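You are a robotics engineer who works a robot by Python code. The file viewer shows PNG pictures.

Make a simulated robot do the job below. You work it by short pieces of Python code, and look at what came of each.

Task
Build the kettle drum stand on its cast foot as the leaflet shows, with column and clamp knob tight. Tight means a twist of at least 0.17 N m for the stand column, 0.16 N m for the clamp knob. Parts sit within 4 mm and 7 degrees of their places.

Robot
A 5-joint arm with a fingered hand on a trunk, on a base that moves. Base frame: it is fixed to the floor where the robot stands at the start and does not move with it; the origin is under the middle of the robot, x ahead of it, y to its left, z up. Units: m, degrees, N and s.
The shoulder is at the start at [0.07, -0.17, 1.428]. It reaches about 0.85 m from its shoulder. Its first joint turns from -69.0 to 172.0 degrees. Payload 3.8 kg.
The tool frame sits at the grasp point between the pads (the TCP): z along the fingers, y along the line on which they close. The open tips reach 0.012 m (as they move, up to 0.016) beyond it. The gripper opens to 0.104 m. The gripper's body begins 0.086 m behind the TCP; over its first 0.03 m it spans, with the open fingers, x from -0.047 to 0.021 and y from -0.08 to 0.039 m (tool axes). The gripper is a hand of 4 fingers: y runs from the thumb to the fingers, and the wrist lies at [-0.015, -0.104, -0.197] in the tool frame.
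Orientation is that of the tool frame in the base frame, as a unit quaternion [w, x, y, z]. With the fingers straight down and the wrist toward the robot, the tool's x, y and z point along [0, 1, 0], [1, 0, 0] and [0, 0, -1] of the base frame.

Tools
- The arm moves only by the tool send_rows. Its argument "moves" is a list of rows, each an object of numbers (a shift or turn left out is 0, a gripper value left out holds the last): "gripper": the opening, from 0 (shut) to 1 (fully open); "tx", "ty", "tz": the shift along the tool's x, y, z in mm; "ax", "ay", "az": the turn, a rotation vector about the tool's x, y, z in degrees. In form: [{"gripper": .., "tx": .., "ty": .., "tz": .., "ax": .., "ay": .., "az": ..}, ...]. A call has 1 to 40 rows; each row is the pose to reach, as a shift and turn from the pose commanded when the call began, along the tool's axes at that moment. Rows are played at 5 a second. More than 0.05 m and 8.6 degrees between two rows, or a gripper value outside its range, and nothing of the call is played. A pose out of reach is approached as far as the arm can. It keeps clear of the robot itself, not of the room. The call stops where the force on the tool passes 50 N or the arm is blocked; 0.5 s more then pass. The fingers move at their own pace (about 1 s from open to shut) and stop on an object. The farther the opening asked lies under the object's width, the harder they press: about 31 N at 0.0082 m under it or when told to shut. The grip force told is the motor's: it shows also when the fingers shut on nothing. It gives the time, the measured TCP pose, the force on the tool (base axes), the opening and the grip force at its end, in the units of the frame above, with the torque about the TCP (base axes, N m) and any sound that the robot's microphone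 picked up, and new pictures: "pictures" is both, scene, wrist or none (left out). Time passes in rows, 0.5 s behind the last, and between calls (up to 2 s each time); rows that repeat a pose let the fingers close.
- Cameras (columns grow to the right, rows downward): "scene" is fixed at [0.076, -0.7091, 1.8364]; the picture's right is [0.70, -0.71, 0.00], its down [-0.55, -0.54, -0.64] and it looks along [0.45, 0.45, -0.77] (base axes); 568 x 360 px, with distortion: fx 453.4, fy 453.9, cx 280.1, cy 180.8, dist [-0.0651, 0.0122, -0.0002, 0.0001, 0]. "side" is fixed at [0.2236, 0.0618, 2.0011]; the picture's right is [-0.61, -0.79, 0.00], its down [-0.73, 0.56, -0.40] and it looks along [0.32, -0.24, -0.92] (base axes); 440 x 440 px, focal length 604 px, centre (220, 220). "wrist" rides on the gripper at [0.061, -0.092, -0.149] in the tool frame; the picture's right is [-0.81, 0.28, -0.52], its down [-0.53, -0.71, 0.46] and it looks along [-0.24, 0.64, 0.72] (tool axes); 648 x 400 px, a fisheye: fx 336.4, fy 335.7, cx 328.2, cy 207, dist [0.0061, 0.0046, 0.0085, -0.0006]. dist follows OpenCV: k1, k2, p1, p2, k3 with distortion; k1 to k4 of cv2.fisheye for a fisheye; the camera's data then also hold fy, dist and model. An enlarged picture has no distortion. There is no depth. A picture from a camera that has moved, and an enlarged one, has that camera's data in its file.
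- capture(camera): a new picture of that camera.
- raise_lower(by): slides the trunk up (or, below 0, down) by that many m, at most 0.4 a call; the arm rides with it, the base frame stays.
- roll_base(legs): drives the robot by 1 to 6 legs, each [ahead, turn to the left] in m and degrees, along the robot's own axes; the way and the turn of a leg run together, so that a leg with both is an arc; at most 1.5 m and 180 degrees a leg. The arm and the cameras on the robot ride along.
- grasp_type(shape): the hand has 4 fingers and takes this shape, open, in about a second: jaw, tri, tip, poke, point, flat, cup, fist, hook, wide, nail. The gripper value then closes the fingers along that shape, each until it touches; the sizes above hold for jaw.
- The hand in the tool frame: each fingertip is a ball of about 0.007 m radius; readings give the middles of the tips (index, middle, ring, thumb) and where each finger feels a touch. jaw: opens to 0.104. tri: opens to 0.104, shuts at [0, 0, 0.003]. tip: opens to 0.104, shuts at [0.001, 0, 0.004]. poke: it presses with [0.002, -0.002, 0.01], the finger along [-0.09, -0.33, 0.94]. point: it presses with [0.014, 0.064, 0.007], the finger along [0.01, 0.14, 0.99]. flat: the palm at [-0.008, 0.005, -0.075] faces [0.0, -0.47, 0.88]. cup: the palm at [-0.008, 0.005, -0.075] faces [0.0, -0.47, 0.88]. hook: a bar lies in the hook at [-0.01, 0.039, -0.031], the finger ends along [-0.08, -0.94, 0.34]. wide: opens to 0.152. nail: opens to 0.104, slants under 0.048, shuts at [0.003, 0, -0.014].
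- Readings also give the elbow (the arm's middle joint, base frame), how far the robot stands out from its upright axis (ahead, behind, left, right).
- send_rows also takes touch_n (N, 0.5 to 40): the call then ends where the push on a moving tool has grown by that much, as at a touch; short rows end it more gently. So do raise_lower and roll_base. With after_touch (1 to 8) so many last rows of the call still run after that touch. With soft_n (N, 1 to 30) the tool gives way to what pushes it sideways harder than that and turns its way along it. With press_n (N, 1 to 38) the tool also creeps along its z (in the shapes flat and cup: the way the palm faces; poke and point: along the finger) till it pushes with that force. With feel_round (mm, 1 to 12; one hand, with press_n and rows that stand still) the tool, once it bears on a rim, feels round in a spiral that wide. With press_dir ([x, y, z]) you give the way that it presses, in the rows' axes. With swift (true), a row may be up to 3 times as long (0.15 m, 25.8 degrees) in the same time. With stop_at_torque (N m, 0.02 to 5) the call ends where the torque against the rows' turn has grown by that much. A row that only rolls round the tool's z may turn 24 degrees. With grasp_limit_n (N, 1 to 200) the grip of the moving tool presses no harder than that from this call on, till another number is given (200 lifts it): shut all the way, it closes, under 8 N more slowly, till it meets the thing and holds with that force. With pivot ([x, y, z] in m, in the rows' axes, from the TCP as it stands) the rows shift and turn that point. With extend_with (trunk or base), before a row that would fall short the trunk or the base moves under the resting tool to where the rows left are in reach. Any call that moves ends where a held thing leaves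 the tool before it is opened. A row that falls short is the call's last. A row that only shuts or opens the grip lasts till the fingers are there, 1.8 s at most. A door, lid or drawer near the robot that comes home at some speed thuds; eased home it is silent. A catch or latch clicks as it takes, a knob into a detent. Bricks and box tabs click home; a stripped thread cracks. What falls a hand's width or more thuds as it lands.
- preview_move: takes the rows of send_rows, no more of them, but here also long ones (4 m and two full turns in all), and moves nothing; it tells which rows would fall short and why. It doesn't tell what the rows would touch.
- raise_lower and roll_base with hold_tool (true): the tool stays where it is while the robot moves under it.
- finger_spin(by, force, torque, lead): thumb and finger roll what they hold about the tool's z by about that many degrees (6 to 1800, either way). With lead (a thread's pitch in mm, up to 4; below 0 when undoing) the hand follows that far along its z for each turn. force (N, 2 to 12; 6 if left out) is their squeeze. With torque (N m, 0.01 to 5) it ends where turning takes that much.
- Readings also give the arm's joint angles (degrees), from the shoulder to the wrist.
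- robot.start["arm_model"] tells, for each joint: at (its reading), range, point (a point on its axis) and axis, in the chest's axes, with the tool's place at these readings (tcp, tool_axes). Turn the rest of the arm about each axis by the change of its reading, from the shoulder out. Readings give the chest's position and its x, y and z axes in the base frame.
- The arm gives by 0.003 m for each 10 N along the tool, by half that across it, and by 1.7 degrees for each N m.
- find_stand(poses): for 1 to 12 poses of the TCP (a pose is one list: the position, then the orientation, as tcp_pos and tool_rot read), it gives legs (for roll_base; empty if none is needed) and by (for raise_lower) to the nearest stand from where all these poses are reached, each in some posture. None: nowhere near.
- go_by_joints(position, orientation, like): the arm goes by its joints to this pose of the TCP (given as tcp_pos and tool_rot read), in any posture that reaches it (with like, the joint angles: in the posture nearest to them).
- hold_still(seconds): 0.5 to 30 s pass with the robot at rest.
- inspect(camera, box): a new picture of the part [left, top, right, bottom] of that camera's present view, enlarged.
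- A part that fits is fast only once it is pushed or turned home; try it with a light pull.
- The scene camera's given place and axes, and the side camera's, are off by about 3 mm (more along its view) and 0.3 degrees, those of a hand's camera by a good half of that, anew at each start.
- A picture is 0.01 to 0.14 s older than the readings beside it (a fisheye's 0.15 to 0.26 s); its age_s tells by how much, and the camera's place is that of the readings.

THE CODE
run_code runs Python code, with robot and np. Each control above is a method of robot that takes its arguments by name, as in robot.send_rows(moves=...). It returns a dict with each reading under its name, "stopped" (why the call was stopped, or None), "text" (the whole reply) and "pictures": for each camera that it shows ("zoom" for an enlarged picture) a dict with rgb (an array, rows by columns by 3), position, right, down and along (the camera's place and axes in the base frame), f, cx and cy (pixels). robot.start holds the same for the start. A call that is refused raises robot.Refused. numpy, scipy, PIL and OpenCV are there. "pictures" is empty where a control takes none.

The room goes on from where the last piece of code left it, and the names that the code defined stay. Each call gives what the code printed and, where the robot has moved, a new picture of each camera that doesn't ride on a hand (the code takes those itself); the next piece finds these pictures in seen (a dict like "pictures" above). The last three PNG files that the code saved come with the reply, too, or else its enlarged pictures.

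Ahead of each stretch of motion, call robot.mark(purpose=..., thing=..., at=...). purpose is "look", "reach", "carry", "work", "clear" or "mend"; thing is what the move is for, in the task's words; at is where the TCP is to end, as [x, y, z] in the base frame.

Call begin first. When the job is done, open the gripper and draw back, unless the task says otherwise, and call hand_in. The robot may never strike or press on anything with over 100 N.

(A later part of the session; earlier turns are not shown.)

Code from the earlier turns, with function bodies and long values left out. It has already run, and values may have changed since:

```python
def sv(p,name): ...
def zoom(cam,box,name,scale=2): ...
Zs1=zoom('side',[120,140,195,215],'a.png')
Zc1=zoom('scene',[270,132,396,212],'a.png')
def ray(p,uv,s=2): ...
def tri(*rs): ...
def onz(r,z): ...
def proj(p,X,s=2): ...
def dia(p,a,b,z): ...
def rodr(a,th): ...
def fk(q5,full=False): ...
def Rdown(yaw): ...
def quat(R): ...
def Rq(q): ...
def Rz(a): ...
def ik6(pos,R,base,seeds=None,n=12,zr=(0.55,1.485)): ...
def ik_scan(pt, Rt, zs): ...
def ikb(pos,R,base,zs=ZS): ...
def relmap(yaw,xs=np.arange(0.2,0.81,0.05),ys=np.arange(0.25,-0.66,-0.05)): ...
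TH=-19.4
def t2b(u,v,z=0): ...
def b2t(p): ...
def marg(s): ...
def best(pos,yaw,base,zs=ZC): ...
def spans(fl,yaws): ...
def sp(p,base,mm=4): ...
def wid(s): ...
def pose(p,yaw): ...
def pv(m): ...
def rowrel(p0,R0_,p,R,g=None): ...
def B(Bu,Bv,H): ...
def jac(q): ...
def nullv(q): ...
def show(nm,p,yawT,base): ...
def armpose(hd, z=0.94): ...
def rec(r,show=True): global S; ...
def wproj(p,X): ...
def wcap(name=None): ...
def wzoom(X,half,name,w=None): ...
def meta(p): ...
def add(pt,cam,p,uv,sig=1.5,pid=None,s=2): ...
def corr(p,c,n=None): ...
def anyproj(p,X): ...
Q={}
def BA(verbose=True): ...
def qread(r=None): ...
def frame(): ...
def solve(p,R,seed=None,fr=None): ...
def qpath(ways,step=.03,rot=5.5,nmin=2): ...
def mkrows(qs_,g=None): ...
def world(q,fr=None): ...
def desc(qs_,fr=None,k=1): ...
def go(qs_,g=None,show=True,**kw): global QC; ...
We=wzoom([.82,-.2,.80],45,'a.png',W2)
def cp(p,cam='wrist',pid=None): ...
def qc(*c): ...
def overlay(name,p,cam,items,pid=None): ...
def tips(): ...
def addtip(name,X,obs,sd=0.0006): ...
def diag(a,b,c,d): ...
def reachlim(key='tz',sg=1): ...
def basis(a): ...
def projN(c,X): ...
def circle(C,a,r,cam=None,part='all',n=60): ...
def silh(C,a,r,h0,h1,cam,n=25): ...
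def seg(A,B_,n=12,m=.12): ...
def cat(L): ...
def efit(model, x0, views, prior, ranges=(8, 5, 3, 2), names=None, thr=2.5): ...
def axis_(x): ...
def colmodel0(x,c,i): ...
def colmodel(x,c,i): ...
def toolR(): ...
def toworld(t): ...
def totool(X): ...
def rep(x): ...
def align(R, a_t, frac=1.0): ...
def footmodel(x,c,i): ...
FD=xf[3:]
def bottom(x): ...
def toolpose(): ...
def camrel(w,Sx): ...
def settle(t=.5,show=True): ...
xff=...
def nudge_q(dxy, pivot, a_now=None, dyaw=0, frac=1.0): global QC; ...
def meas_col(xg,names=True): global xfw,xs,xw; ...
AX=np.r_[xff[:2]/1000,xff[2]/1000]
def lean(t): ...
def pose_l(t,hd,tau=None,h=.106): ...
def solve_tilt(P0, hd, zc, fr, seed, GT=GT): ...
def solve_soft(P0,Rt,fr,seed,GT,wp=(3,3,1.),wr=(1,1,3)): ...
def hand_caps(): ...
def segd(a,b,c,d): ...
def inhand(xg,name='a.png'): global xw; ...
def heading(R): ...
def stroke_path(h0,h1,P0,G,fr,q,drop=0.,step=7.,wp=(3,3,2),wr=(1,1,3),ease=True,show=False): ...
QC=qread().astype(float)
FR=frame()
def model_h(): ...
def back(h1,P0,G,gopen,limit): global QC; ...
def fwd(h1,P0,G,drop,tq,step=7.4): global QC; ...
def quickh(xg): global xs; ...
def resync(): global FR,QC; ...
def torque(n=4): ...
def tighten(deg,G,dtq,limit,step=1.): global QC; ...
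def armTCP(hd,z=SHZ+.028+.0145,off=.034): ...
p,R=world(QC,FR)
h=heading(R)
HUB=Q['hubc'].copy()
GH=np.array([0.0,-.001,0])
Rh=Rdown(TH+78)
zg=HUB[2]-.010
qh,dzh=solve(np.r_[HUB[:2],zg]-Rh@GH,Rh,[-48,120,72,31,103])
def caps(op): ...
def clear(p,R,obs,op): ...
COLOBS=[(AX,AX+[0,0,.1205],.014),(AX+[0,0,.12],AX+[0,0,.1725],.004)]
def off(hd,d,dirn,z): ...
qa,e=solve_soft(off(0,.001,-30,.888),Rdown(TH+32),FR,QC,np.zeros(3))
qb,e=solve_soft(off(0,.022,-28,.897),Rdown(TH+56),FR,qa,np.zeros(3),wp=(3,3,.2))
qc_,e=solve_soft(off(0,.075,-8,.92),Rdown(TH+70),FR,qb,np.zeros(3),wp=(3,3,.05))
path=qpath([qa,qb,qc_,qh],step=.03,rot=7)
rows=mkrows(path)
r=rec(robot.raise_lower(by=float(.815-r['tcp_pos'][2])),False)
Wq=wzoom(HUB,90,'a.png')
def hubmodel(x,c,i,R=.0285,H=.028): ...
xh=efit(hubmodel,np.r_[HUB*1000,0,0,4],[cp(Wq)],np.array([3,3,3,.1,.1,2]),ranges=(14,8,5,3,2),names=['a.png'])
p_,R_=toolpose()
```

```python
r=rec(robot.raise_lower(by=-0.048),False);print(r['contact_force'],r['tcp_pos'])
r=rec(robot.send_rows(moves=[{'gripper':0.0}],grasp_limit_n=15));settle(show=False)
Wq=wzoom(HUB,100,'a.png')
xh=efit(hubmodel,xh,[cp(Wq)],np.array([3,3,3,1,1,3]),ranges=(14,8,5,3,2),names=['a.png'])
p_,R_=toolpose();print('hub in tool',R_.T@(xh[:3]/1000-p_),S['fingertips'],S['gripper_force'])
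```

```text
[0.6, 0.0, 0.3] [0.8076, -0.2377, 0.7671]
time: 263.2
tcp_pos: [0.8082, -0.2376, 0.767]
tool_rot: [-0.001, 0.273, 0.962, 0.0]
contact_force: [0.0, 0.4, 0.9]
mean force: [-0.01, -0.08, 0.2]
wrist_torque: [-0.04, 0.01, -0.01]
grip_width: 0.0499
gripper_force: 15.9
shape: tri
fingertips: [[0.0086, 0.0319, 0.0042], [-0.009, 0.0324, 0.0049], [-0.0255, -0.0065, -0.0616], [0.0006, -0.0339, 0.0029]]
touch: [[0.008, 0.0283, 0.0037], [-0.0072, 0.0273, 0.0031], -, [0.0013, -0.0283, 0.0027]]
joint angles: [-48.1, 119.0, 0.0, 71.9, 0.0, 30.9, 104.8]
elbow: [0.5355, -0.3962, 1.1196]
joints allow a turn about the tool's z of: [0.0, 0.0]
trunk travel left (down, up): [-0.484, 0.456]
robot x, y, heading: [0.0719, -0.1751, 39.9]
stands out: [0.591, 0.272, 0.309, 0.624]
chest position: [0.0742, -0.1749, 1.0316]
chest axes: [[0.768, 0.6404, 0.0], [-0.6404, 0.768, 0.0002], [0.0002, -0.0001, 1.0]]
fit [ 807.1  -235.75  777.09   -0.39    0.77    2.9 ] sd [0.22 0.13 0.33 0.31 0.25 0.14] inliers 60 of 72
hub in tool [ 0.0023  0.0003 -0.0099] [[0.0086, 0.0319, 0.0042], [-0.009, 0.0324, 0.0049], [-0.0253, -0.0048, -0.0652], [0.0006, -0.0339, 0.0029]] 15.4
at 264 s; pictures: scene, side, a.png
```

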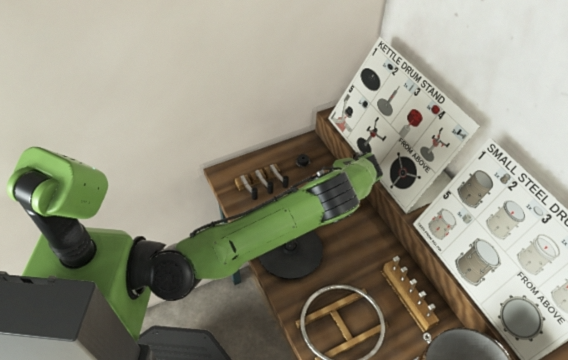

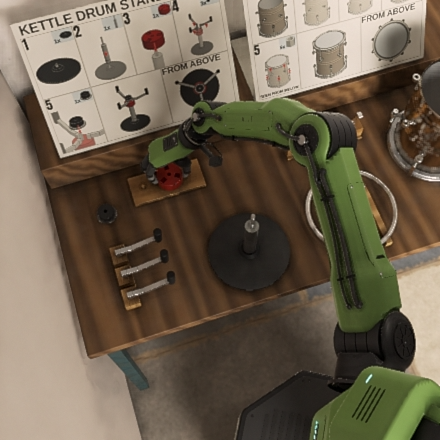

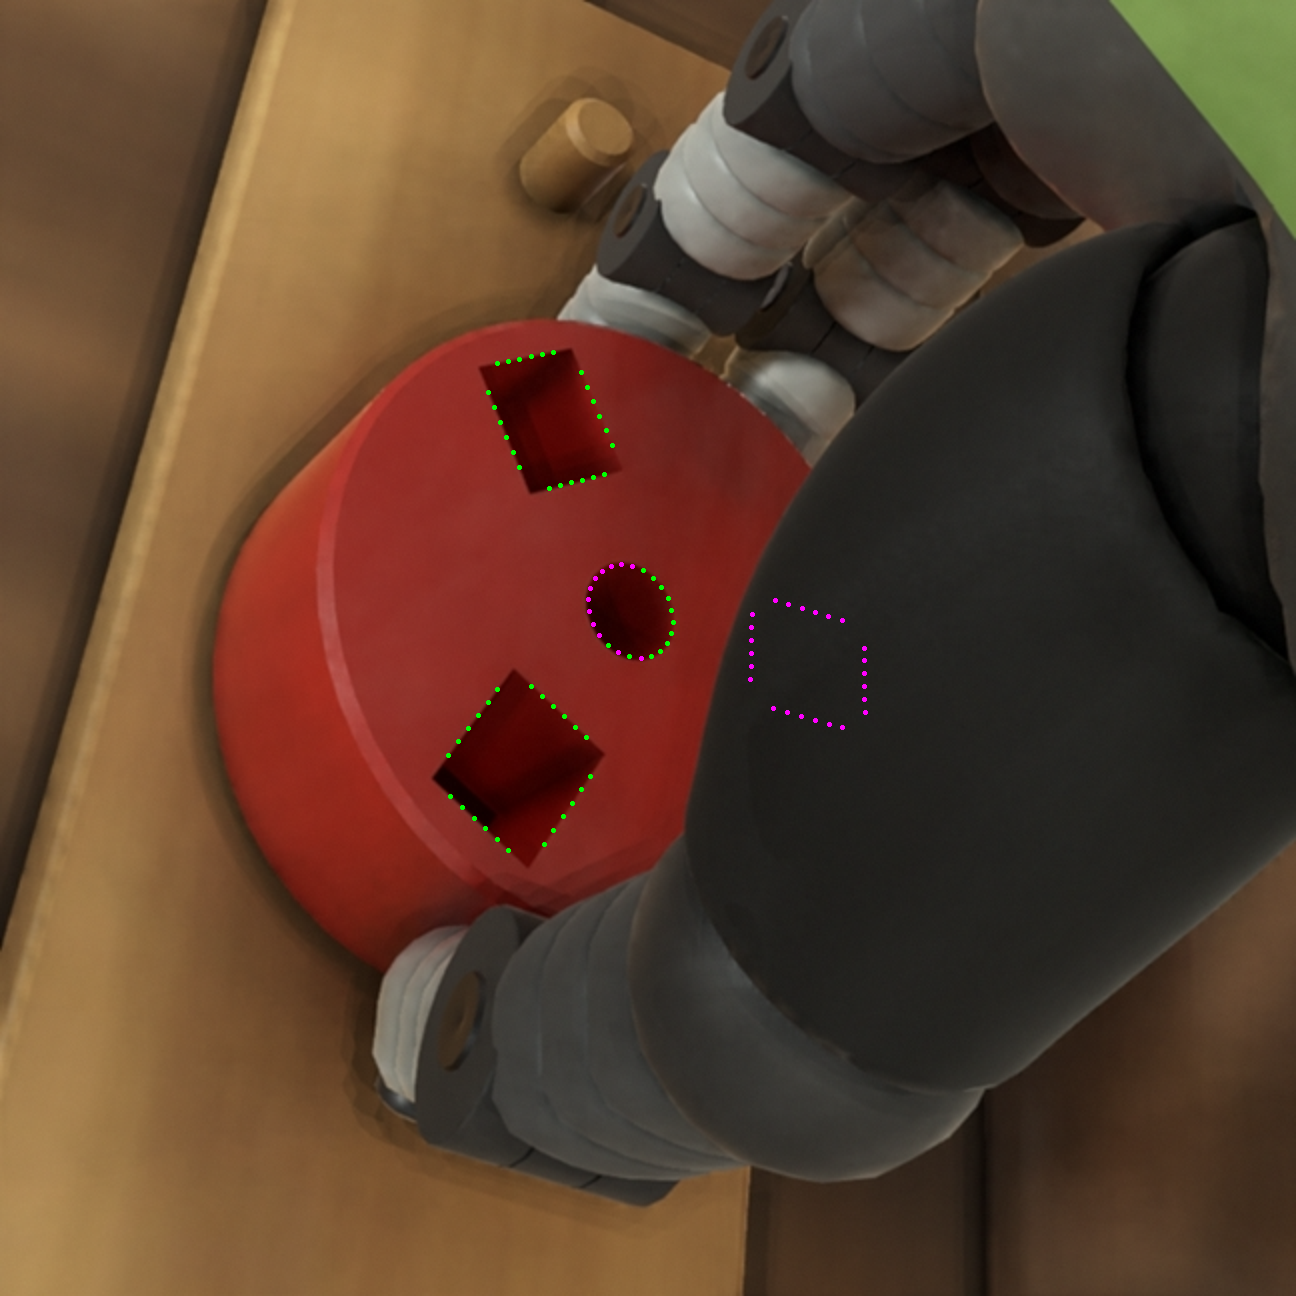

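```python
resync()
Rf=Rdown(TH+85);RT_=AX+[0,0,.1725]
qf,dz=solve(RT_+[0,0,.018+.016],Rf,[-56,84,110,-5,64]);print(qf,dz)
robot.mark(purpose='carry',thing='hub',at=[.556,-.272,.909])
r=rec(robot.raise_lower(by=0.03),False);print(r['contact_force'],r['stopped'])
r=rec(robot.raise_lower(by=float(dz-.03)),False);settle()
def hubmodel2(x,c,i):
    C=x[:3]/1000;a=axis_(x[3:5]);a/=np.linalg.norm(a)
    return cat([hubmodel(x,c,i),circle(C-a*HH,a,HR,c,'near',50),circle(C-a*.0008,a,HR,c,'far',50),silh(C,a,HR,-HH+.002,-.003,c,8)])
HH=.026;HR=.029
def hubsz(x,c,i):
    C=x[:3]/1000;a=np.array([0,0,1.]);HH=x[4]/1000;HR=x[5]/1000
    return cat([hubmodel(np.r_[x[:3],0,0,x[3]],c,i),circle(C-a*HH,a,HR,c,'near',50),circle(C-a*.0008,a,HR,c,'far',50),silh(C,a,HR,-HH+.002,-.003,c,8)])
xz=efit(hubsz,np.r_[HUB*1000,4,27,29],[cp(Zs1,'side'),cp(Zc1,'scene'),cp(We,'wrist',2)],np.array([2,2,2,2,3,1]));HH=xz[4]/1000;HR=xz[5]/1000
p_,R_=toolpose();Wq=wzoom(p_,100,'a.png')
xh=efit(hubmodel2,np.r_[(p_+R_@[.002,0,-.0095])*1000,0,0,3],[cp(Wq)],np.array([3,3,3,2,2,3]),ranges=(14,8,5,3,2),names=['a.png'])
a=axis_(xh[3:5]);a/=np.linalg.norm(a);c_t=R_.T@(xh[:3]/1000-p_);a_t=R_.T@a;print('hub in tool',c_t,a_t,heading(R_))
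```

```text
[-57.0238  85.6376 109.0462  -3.8219  64.4048] 0.4113814489845359
[-0.1, -0.5, -1.3] None
time: 270.0
tcp_pos: [0.8086, -0.2376, 1.178]
tool_rot: [-0.003, 0.273, 0.962, 0.002]
contact_force: [0.5, 0.8, -0.9]
mean force: [0.11, 0.15, -0.74]
wrist_torque: [0.02, 0.0, -0.04]
grip_width: 0.0498
gripper_force: 15.1
shape: tri
fingertips: [[0.0086, 0.0319, 0.0042], [-0.0096, 0.0303, 0.004], [-0.0253, -0.0048, -0.0652], [0.0006, -0.0339, 0.0029]]
touch: [[0.0084, 0.0292, 0.004], [-0.007, 0.0263, 0.0042], -, [0.0013, -0.0292, 0.003]]
joint angles: [-47.9, 118.9, 0.0, 71.8, 0.0, 31.3, 104.8]
elbow: [0.5394, -0.3964, 1.5278]
trunk travel left (down, up): [-0.896, 0.044]
robot x, y, heading: [0.0719, -0.1751, 39.9]
stands out: [0.591, 0.272, 0.309, 0.625]
chest position: [0.0737, -0.1736, 1.4416]
chest axes: [[0.768, 0.6404, -0.0001], [-0.6404, 0.768, 0.0004], [0.0003, -0.0002, 1.0]]
fit [ 807.02 -236.81  776.      4.07   24.79   29.49] sd [0.02 0.01 0.06 0.05 0.12 0.02] inliers 455 of 465
fit [ 807.27 -235.42 1187.36    0.1     0.33    2.9 ] sd [0.07 0.04 0.13 0.1  0.11 0.07] inliers 100 of 111
hub in tool [ 0.0025  0.0004 -0.0095] [ 0.0075  0.0113 -0.9999] 77.8524128823224
at 270 s; pictures: scene, side, a.png
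```

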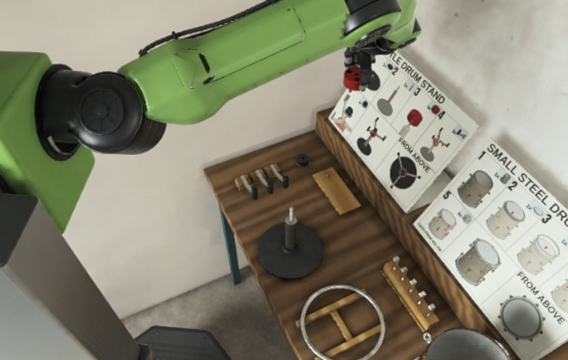

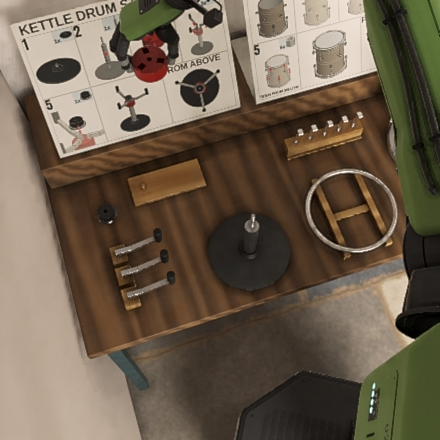

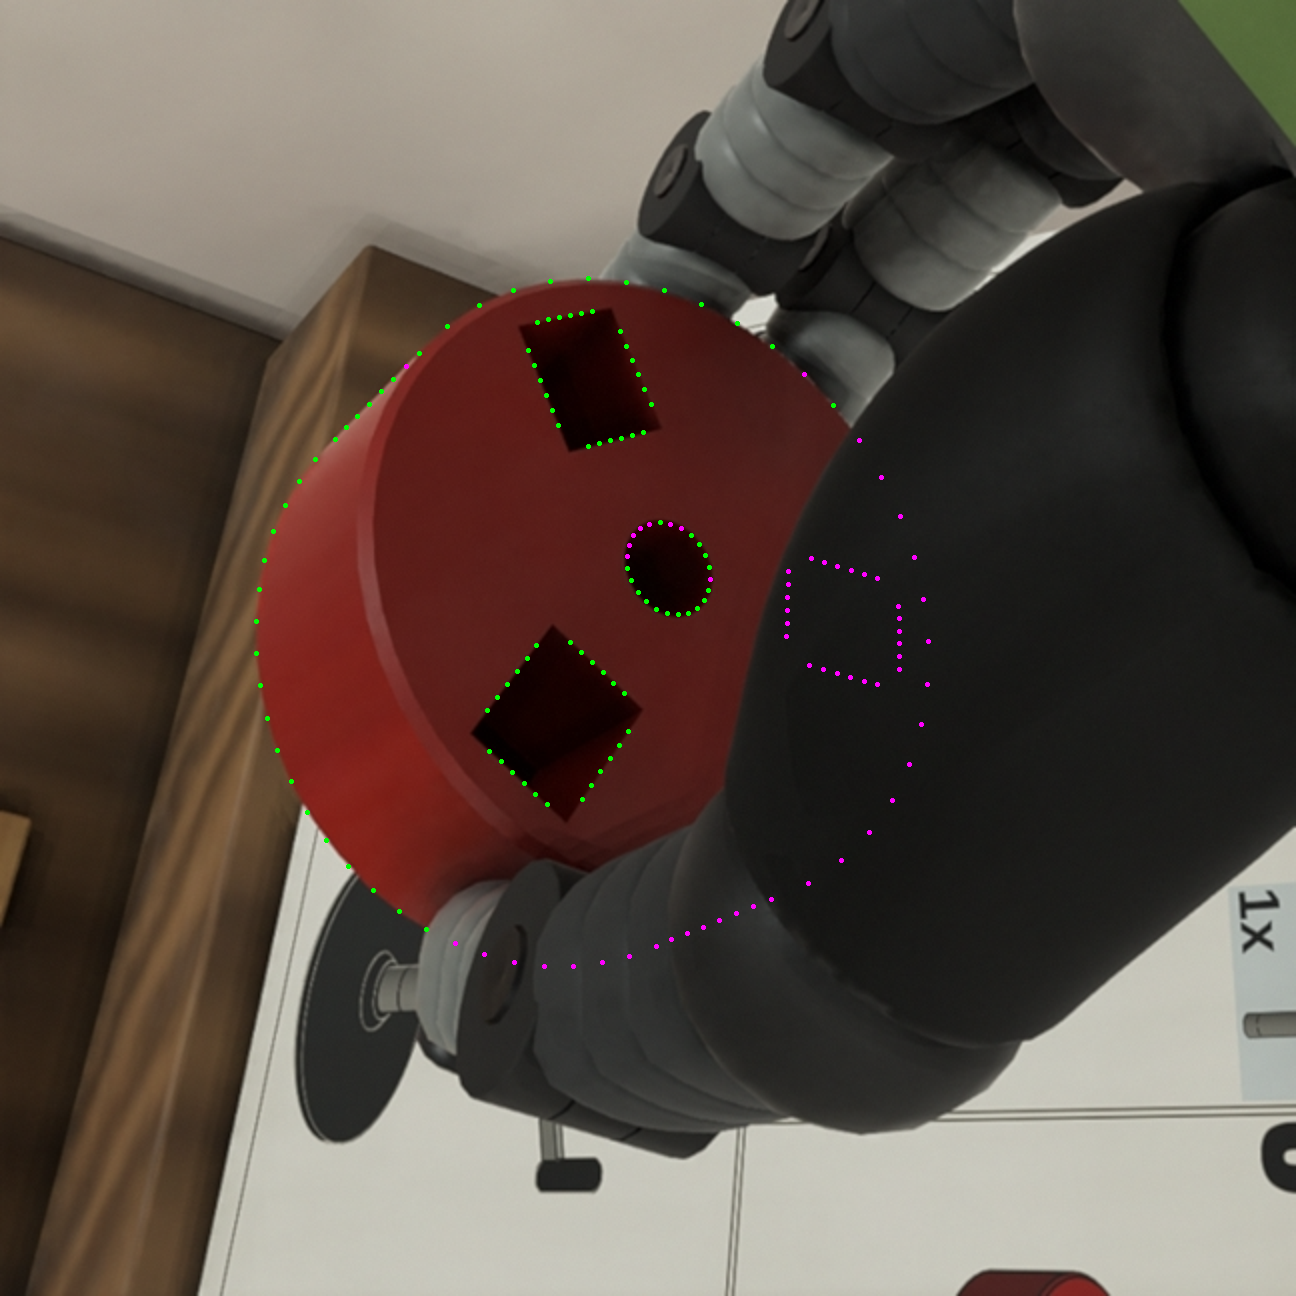

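```python
Za=zoom('side',[215,200,290,275],'b.png');Zb=zoom('scene',[240,198,340,261],'c.png')
xcol=efit(colmodel,np.r_[xff[:2],891,0,0],[cp(Za,'side'),cp(Zb,'scene')],np.array([1,1,3,.5,.5]),ranges=(6,4,3,2),thr=1,names=['b.png','c.png']);print('gap',bottom(xcol)-xff)
SHZ=xcol[2]/1000;AXY=xcol[:2]/1000;RT_=np.r_[AXY,SHZ+.052]
resync();b_t=c_t-a_t*.0255
Rf=align(Rdown(TH+85),a_t)
qf,dz=solve(RT_-Rf@b_t,Rf,qf);print(qf,dz)
path=qpath([qf]);
for q in path[-6:]:
    p,R=world(q,FR);print(np.round((p+R@b_t-RT_)*1000))
assert dz<-.012
r=go(path,show=False);settle()
def colupper(x,c,i):
    C=x[:3]/1000;a=np.array([0,0,1.]);r=.014;L=.1197
    return cat([circle(C,a,r,c,'near'),silh(C,a,r,-L+.005,-.005,c),circle(C-a*L,a,r,c,'near'),footmodel(np.r_[x[:2],x[2]-(xcol[2]-xff[2]),FD],c,i)])
def meas_hub(xg,fixed=True):
    global xh,xcw,xhs
    p_,R_=toolpose();Wq=wzoom(p_-[0,0,.04],110,'a.png');v=[cp(Wq)]
    xcw=efit(colupper,xcol[:3],v,np.array([3,3,3]),ranges=(10,6,4,3,2),thr=1)
    xh=efit(hubmodel2,xg,v,np.array([3,3,3,1.5,1.5,3]),ranges=(12,8,5,3,2),names=['a.png'])
    a=axis_(xh[3:5]);print('wrist: hub top - shoulder',xh[:3]-xcw,'bottom',xh[:3]-a*25.5-xcw)
    if fixed:
        Za=zoom('side',[215,180,295,260],'b.png');Zb=zoom('scene',[240,175,350,245],'c.png')
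        xhs=efit(hubmodel2,np.r_[xh[:3]-xcw+xcol[:3],xh[3:]],[cp(Za,'side'),cp(Zb,'scene')],np.array([2,2,2,.5,.5,2]),ranges=(6,4,3,2),names=['b.png','c.png'])
        a=axis_(xhs[3:5]);print('fixed: hub top - shoulder',xhs[:3]-xcol[:3],'bottom',xhs[:3]-a*25.5-xcol[:3])
p_,R_=toolpose()
meas_hub(np.r_[(p_+R_@c_t)*1000,0,0,2.9+heading(R_)-77.85])
```

```text
fit [ 556.29 -271.64  890.94    0.01    0.07] sd [0.03 0.02 0.06 0.02 0.02] inliers 279 of 299
gap [ 0.0205 -0.1008  0.5872]
[-56.7478  85.0007 108.1461  -2.3549  64.1223] -0.015796163864113547
[98. -4. 59.]
[74. -4. 45.]
[51. -4. 34.]
[30. -3. 25.]
[13. -1. 20.]
[-0. -0. 16.]
time: 273.8
tcp_pos: [0.5606, -0.2737, 0.9761]
tool_rot: [-0.002, 0.214, 0.977, 0.005]
contact_force: [-0.5, -0.4, -0.2]
mean force: [0.2, 0.06, -1.33]
wrist_torque: [0.0, 0.03, -0.02]
grip_width: 0.0501
gripper_force: 15.1
shape: tri
fingertips: [[0.0086, 0.0319, 0.0042], [-0.0096, 0.0303, 0.004], [-0.0253, -0.0048, -0.0652], [0.0006, -0.0339, 0.0029]]
touch: [[0.0085, 0.0281, 0.004], [-0.0068, 0.0267, 0.004], -, [0.0021, -0.0297, 0.0032]]
joint angles: [-56.7, 85.0, 0.0, 108.0, 0.0, -2.6, 64.2]
elbow: [0.4433, -0.5246, 1.4011]
trunk travel left (down, up): [-0.896, 0.044]
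robot x, y, heading: [0.0719, -0.1751, 39.9]
stands out: [0.374, 0.272, 0.309, 0.572]
chest position: [0.0745, -0.174, 1.4442]
chest axes: [[0.768, 0.6404, -0.0002], [-0.6404, 0.768, 0.0003], [0.0003, -0.0002, 1.0]]
fit [ 556.74 -271.53  890.57] sd [0.05 0.04 0.17] inliers 188 of 210
fit [ 556.62 -273.47  985.39   -0.09    0.22    9.73] sd [0.07 0.05 0.13 0.11 0.12 0.08] inliers 111 of 111
wrist: hub top - shoulder [-0.1135 -1.9432 94.8242] bottom [-0.0735 -2.0404 69.3242]
fit [ 556.43 -273.62  985.83   -0.16    0.16    9.92] sd [0.04 0.03 0.07 0.14 0.15 0.12] inliers 187 of 222
fixed: hub top - shoulder [ 0.139  -1.9877 94.8931] bottom [ 0.2082 -2.0603 69.3931]
at 274 s; pictures: scene, side, a.png, b.png, c.png
```

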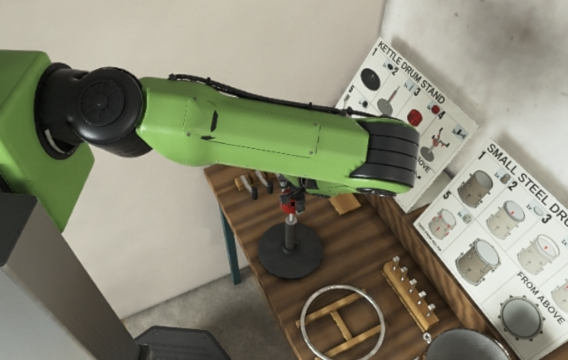

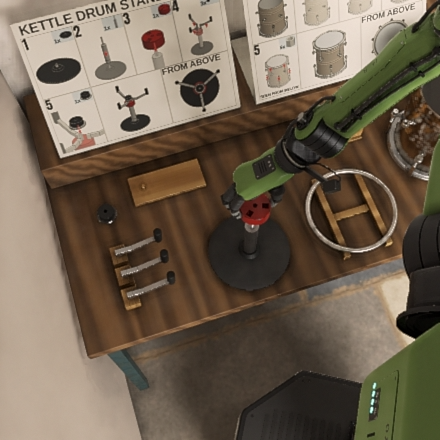

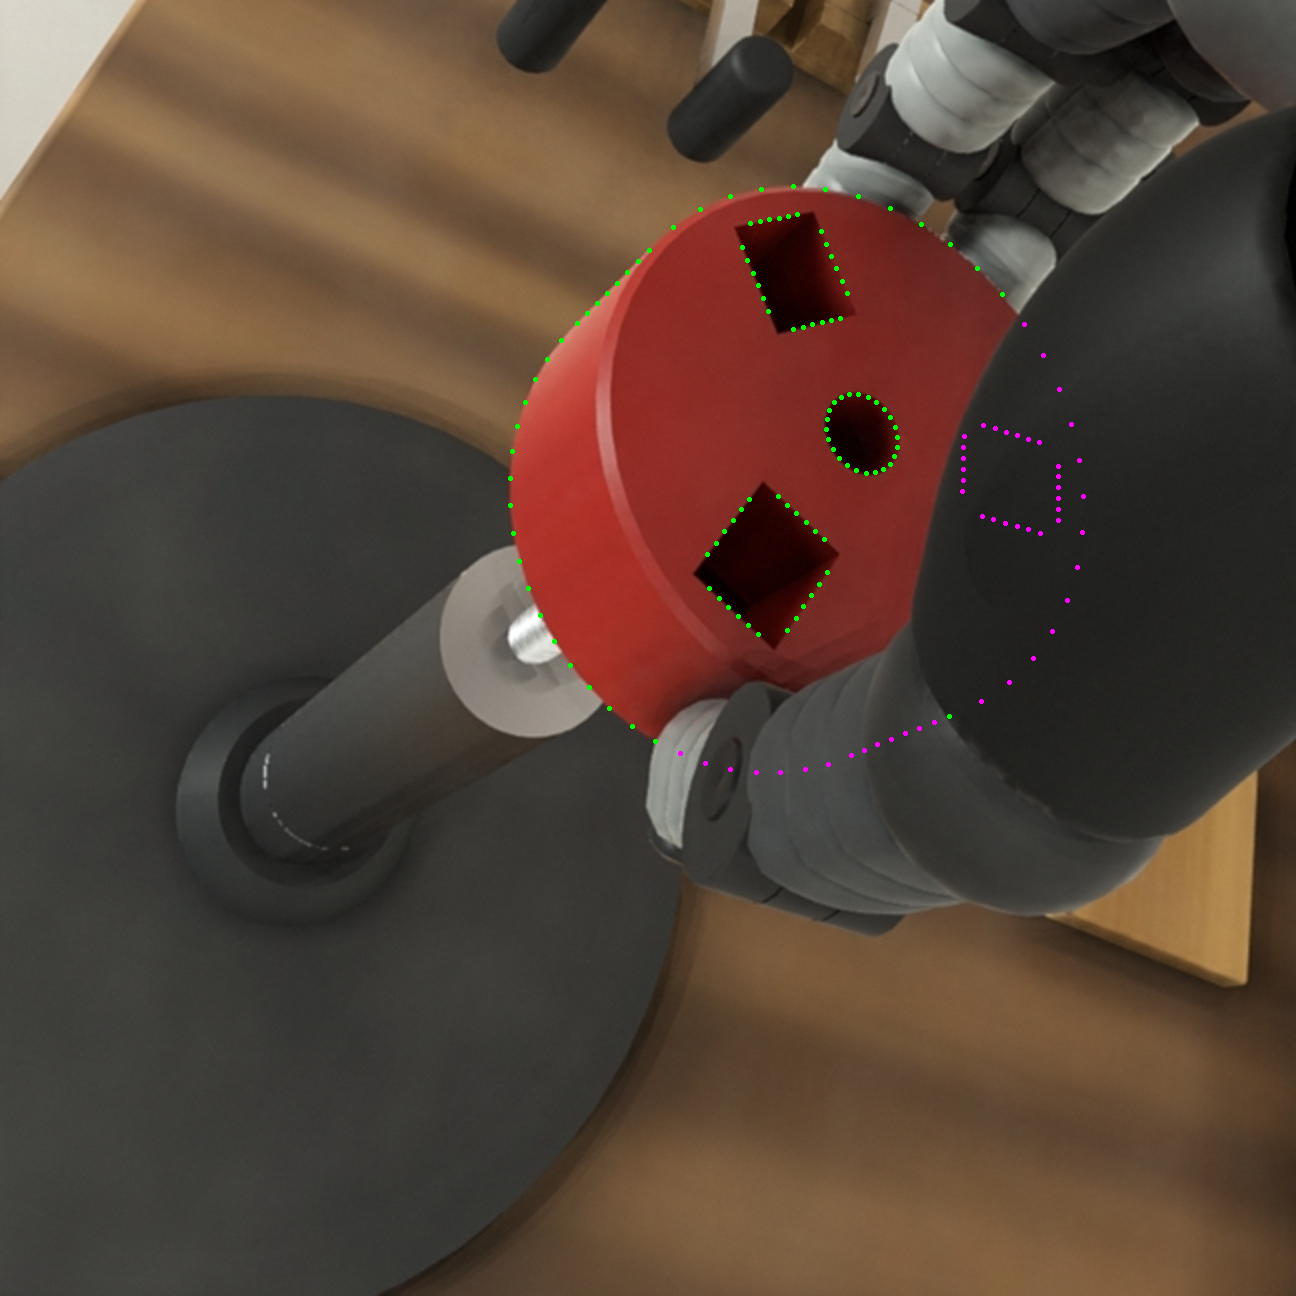

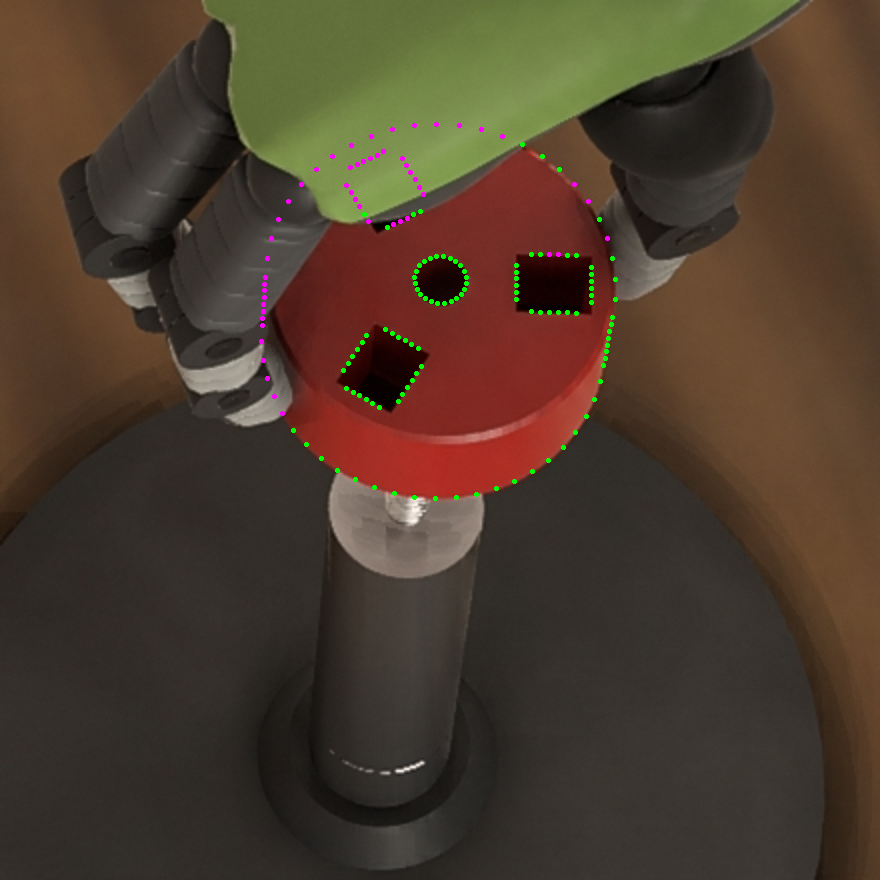

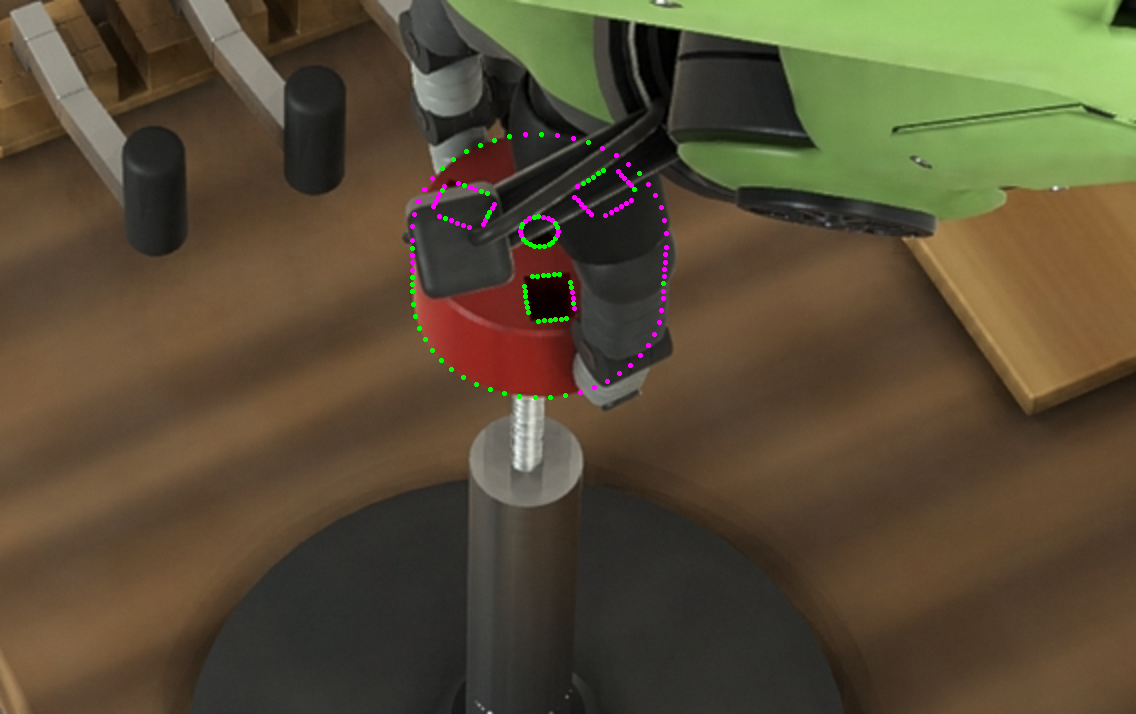

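```python
q,dh=nudge_q([-.00005,.00205],xh[:3]/1000);print(dh)
r=go([q],show=False);r=rec(robot.raise_lower(by=float(-.0143-dh)),False);settle(show=False)
p_,R_=toolpose()
meas_hub(np.r_[(p_+R_@c_t)*1000,xh[3:]])
```

```text
0.0012473830948658655
fit [ 555.97 -272.65  890.74] sd [0.05 0.04 0.19] inliers 171 of 203
fit [ 556.15 -272.66  971.83    0.46   -0.2     9.62] sd [0.07 0.06 0.14 0.11 0.12 0.09] inliers 107 of 108
wrist: hub top - shoulder [ 0.1789 -0.008  81.0879] bottom [-0.0255  0.083  55.5879]
fit [ 556.75 -271.91  971.68    0.5    -0.25    9.68] sd [0.04 0.03 0.08 0.15 0.15 0.12] inliers 187 of 213
fixed: hub top - shoulder [ 0.4532 -0.2753 80.7386] bottom [ 0.2305 -0.1653 55.2386]
at 276 s; pictures: scene, side, a.png, b.png, c.png
```

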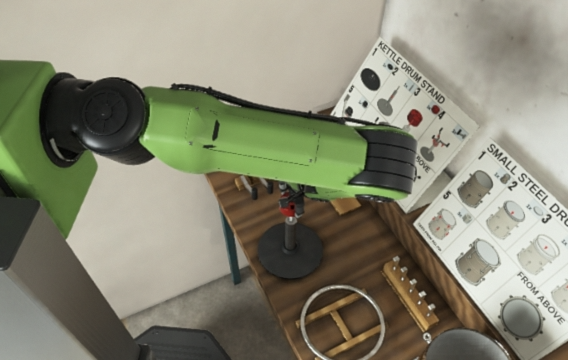

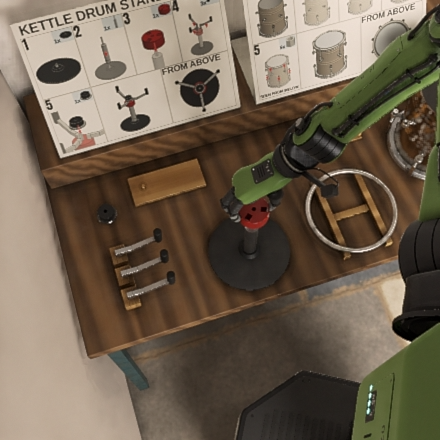

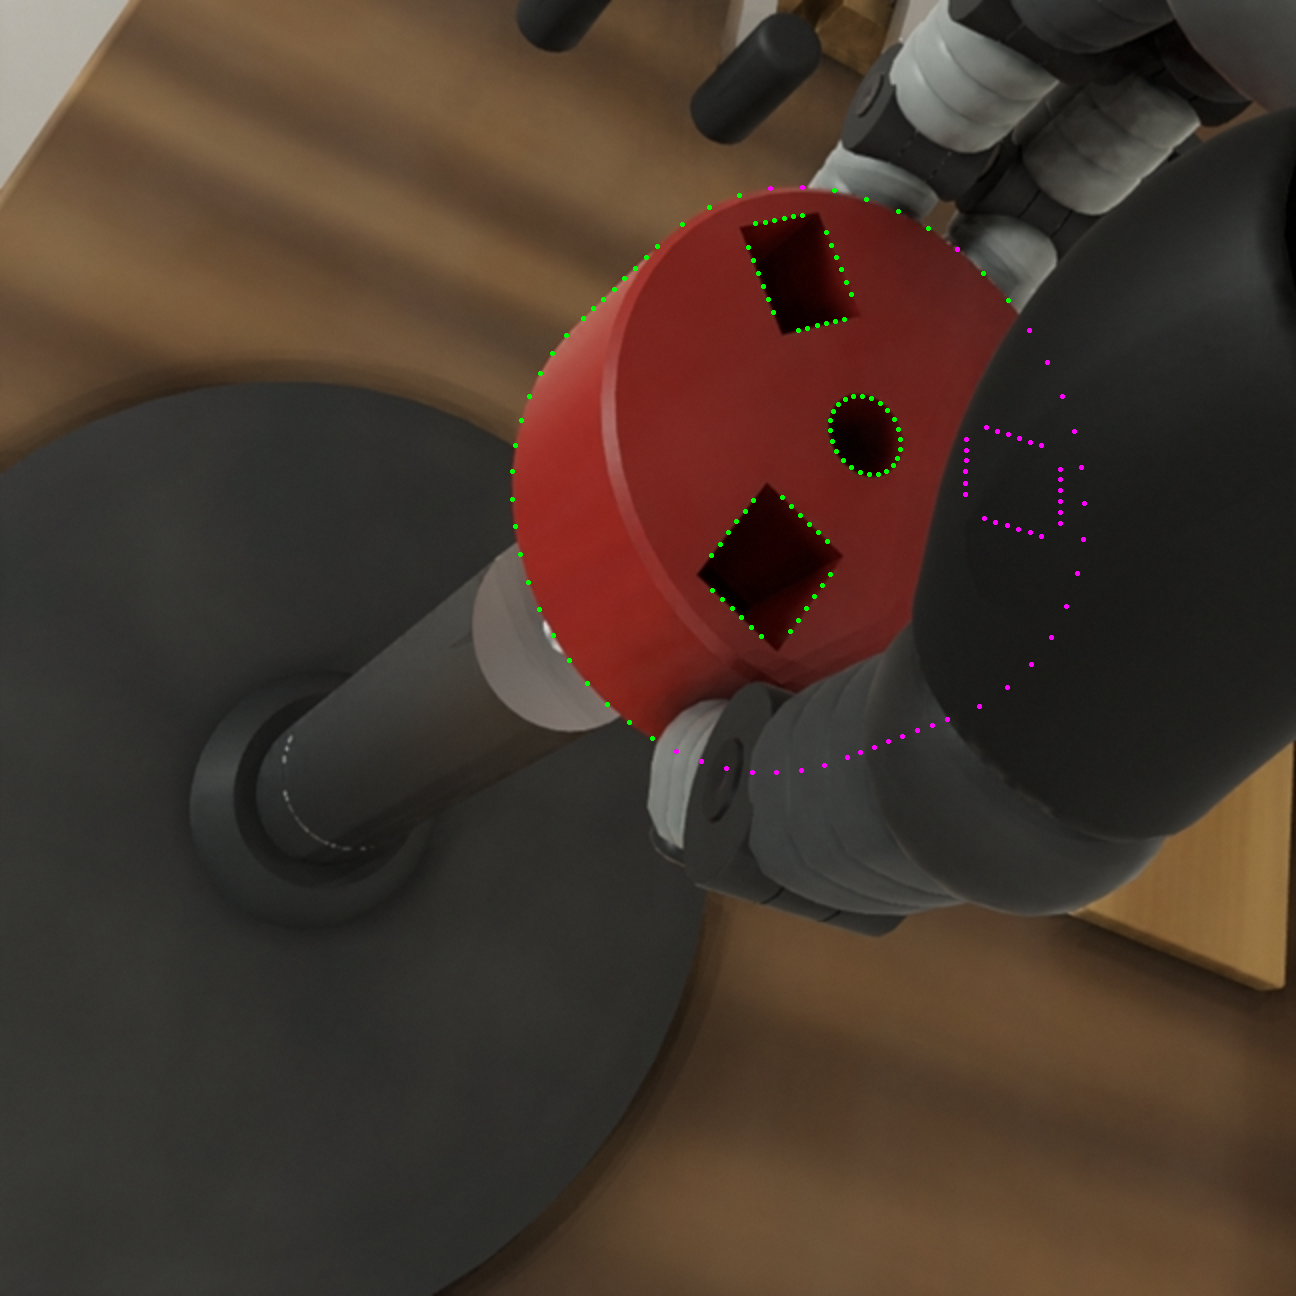

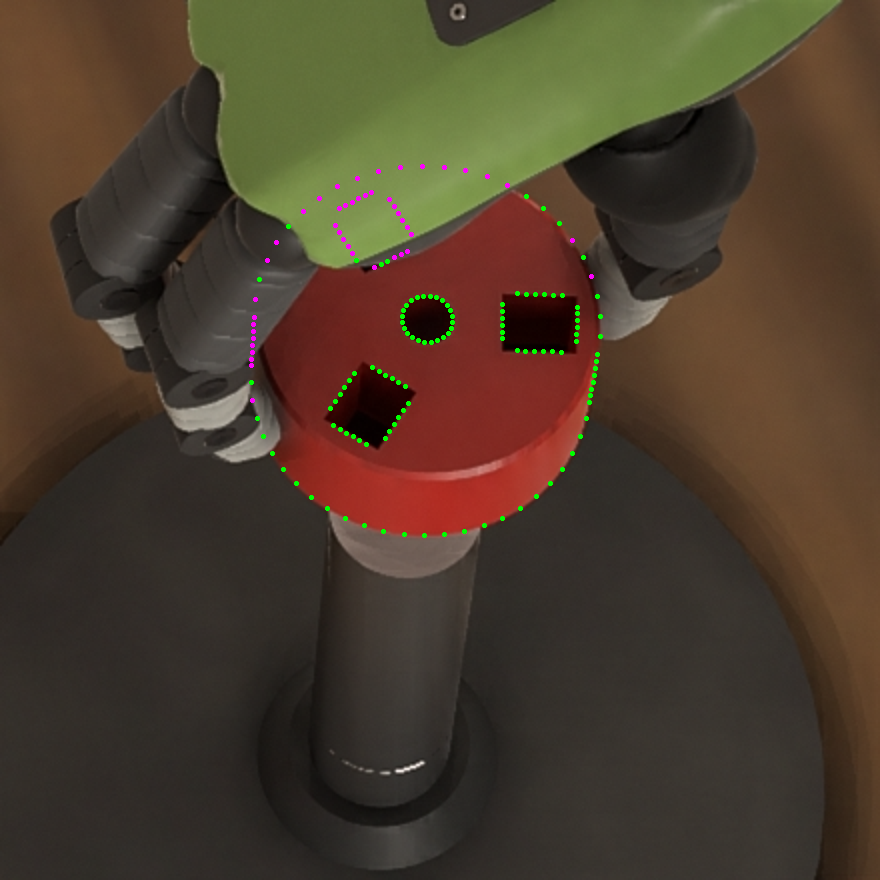

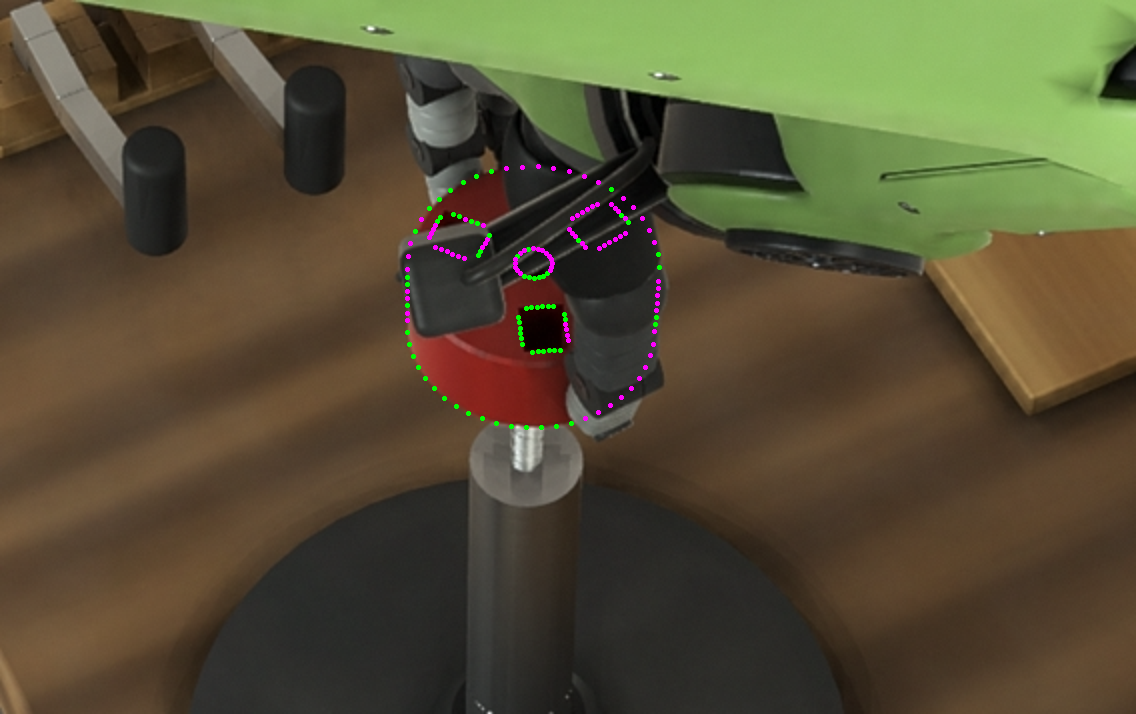

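```python
r=rec(robot.raise_lower(by=-0.058,touch_n=7));settle(show=False);print(S['mean force'])
p_,R_=toolpose()
meas_hub(np.r_[(p_+R_@c_t)*1000,xh[3:]])
```

```text
time: 280.2
tcp_pos: [0.5597, -0.2719, 0.9058]
tool_rot: [-0.001, 0.214, 0.977, 0.005]
contact_force: [0.1, -1.3, 2.9]
wrist_torque: [-0.03, 0.0, -0.03]
grip_width: 0.0498
gripper_force: 14.9
shape: tri
fingertips: [[0.0086, 0.0319, 0.0042], [-0.0096, 0.0303, 0.004], [-0.0246, -0.0047, -0.0644], [-0.0011, -0.0336, 0.0037]]
touch: [[0.0065, 0.0291, 0.0043], [-0.0071, 0.0271, 0.004], -, [0.0004, -0.0299, 0.0027]]
joint angles: [-56.7, 85.4, 0.0, 108.4, 0.0, -2.9, 64.6]
elbow: [0.4488, -0.5238, 1.331]
trunk travel left (down, up): [-0.825, 0.115]
robot x, y, heading: [0.0719, -0.1751, 39.9]
stands out: [0.376, 0.272, 0.309, 0.572]
chest position: [0.0741, -0.1739, 1.3727]
chest axes: [[0.7681, 0.6403, -0.0001], [-0.6403, 0.7681, 0.0003], [0.0003, -0.0001, 1.0]]
stopped: the force on the tool changed by as much as was asked; the commanded pose is now the measured one
[0.3, 0.23, 2.02]
fit [ 557.48 -271.01  891.22] sd [0.04 0.03 0.12] inliers 145 of 159
fit [ 558.02 -271.1   916.86    0.37    0.35    9.97] sd [0.07 0.05 0.13 0.11 0.12 0.08] inliers 94 of 100
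wrist: hub top - shoulder [ 0.5417 -0.089  25.639 ] bottom [ 0.3754 -0.2465  0.139 ]
fit [ 557.19 -271.83  916.76    0.74   -0.15   10.12] sd [0.04 0.03 0.08 0.16 0.15 0.13] inliers 172 of 205
fixed: hub top - shoulder [ 0.8989 -0.1965 25.8167] bottom [ 0.57   -0.13    0.3167]
at 281 s; pictures: scene, side, a.png, b.png, c.png
```

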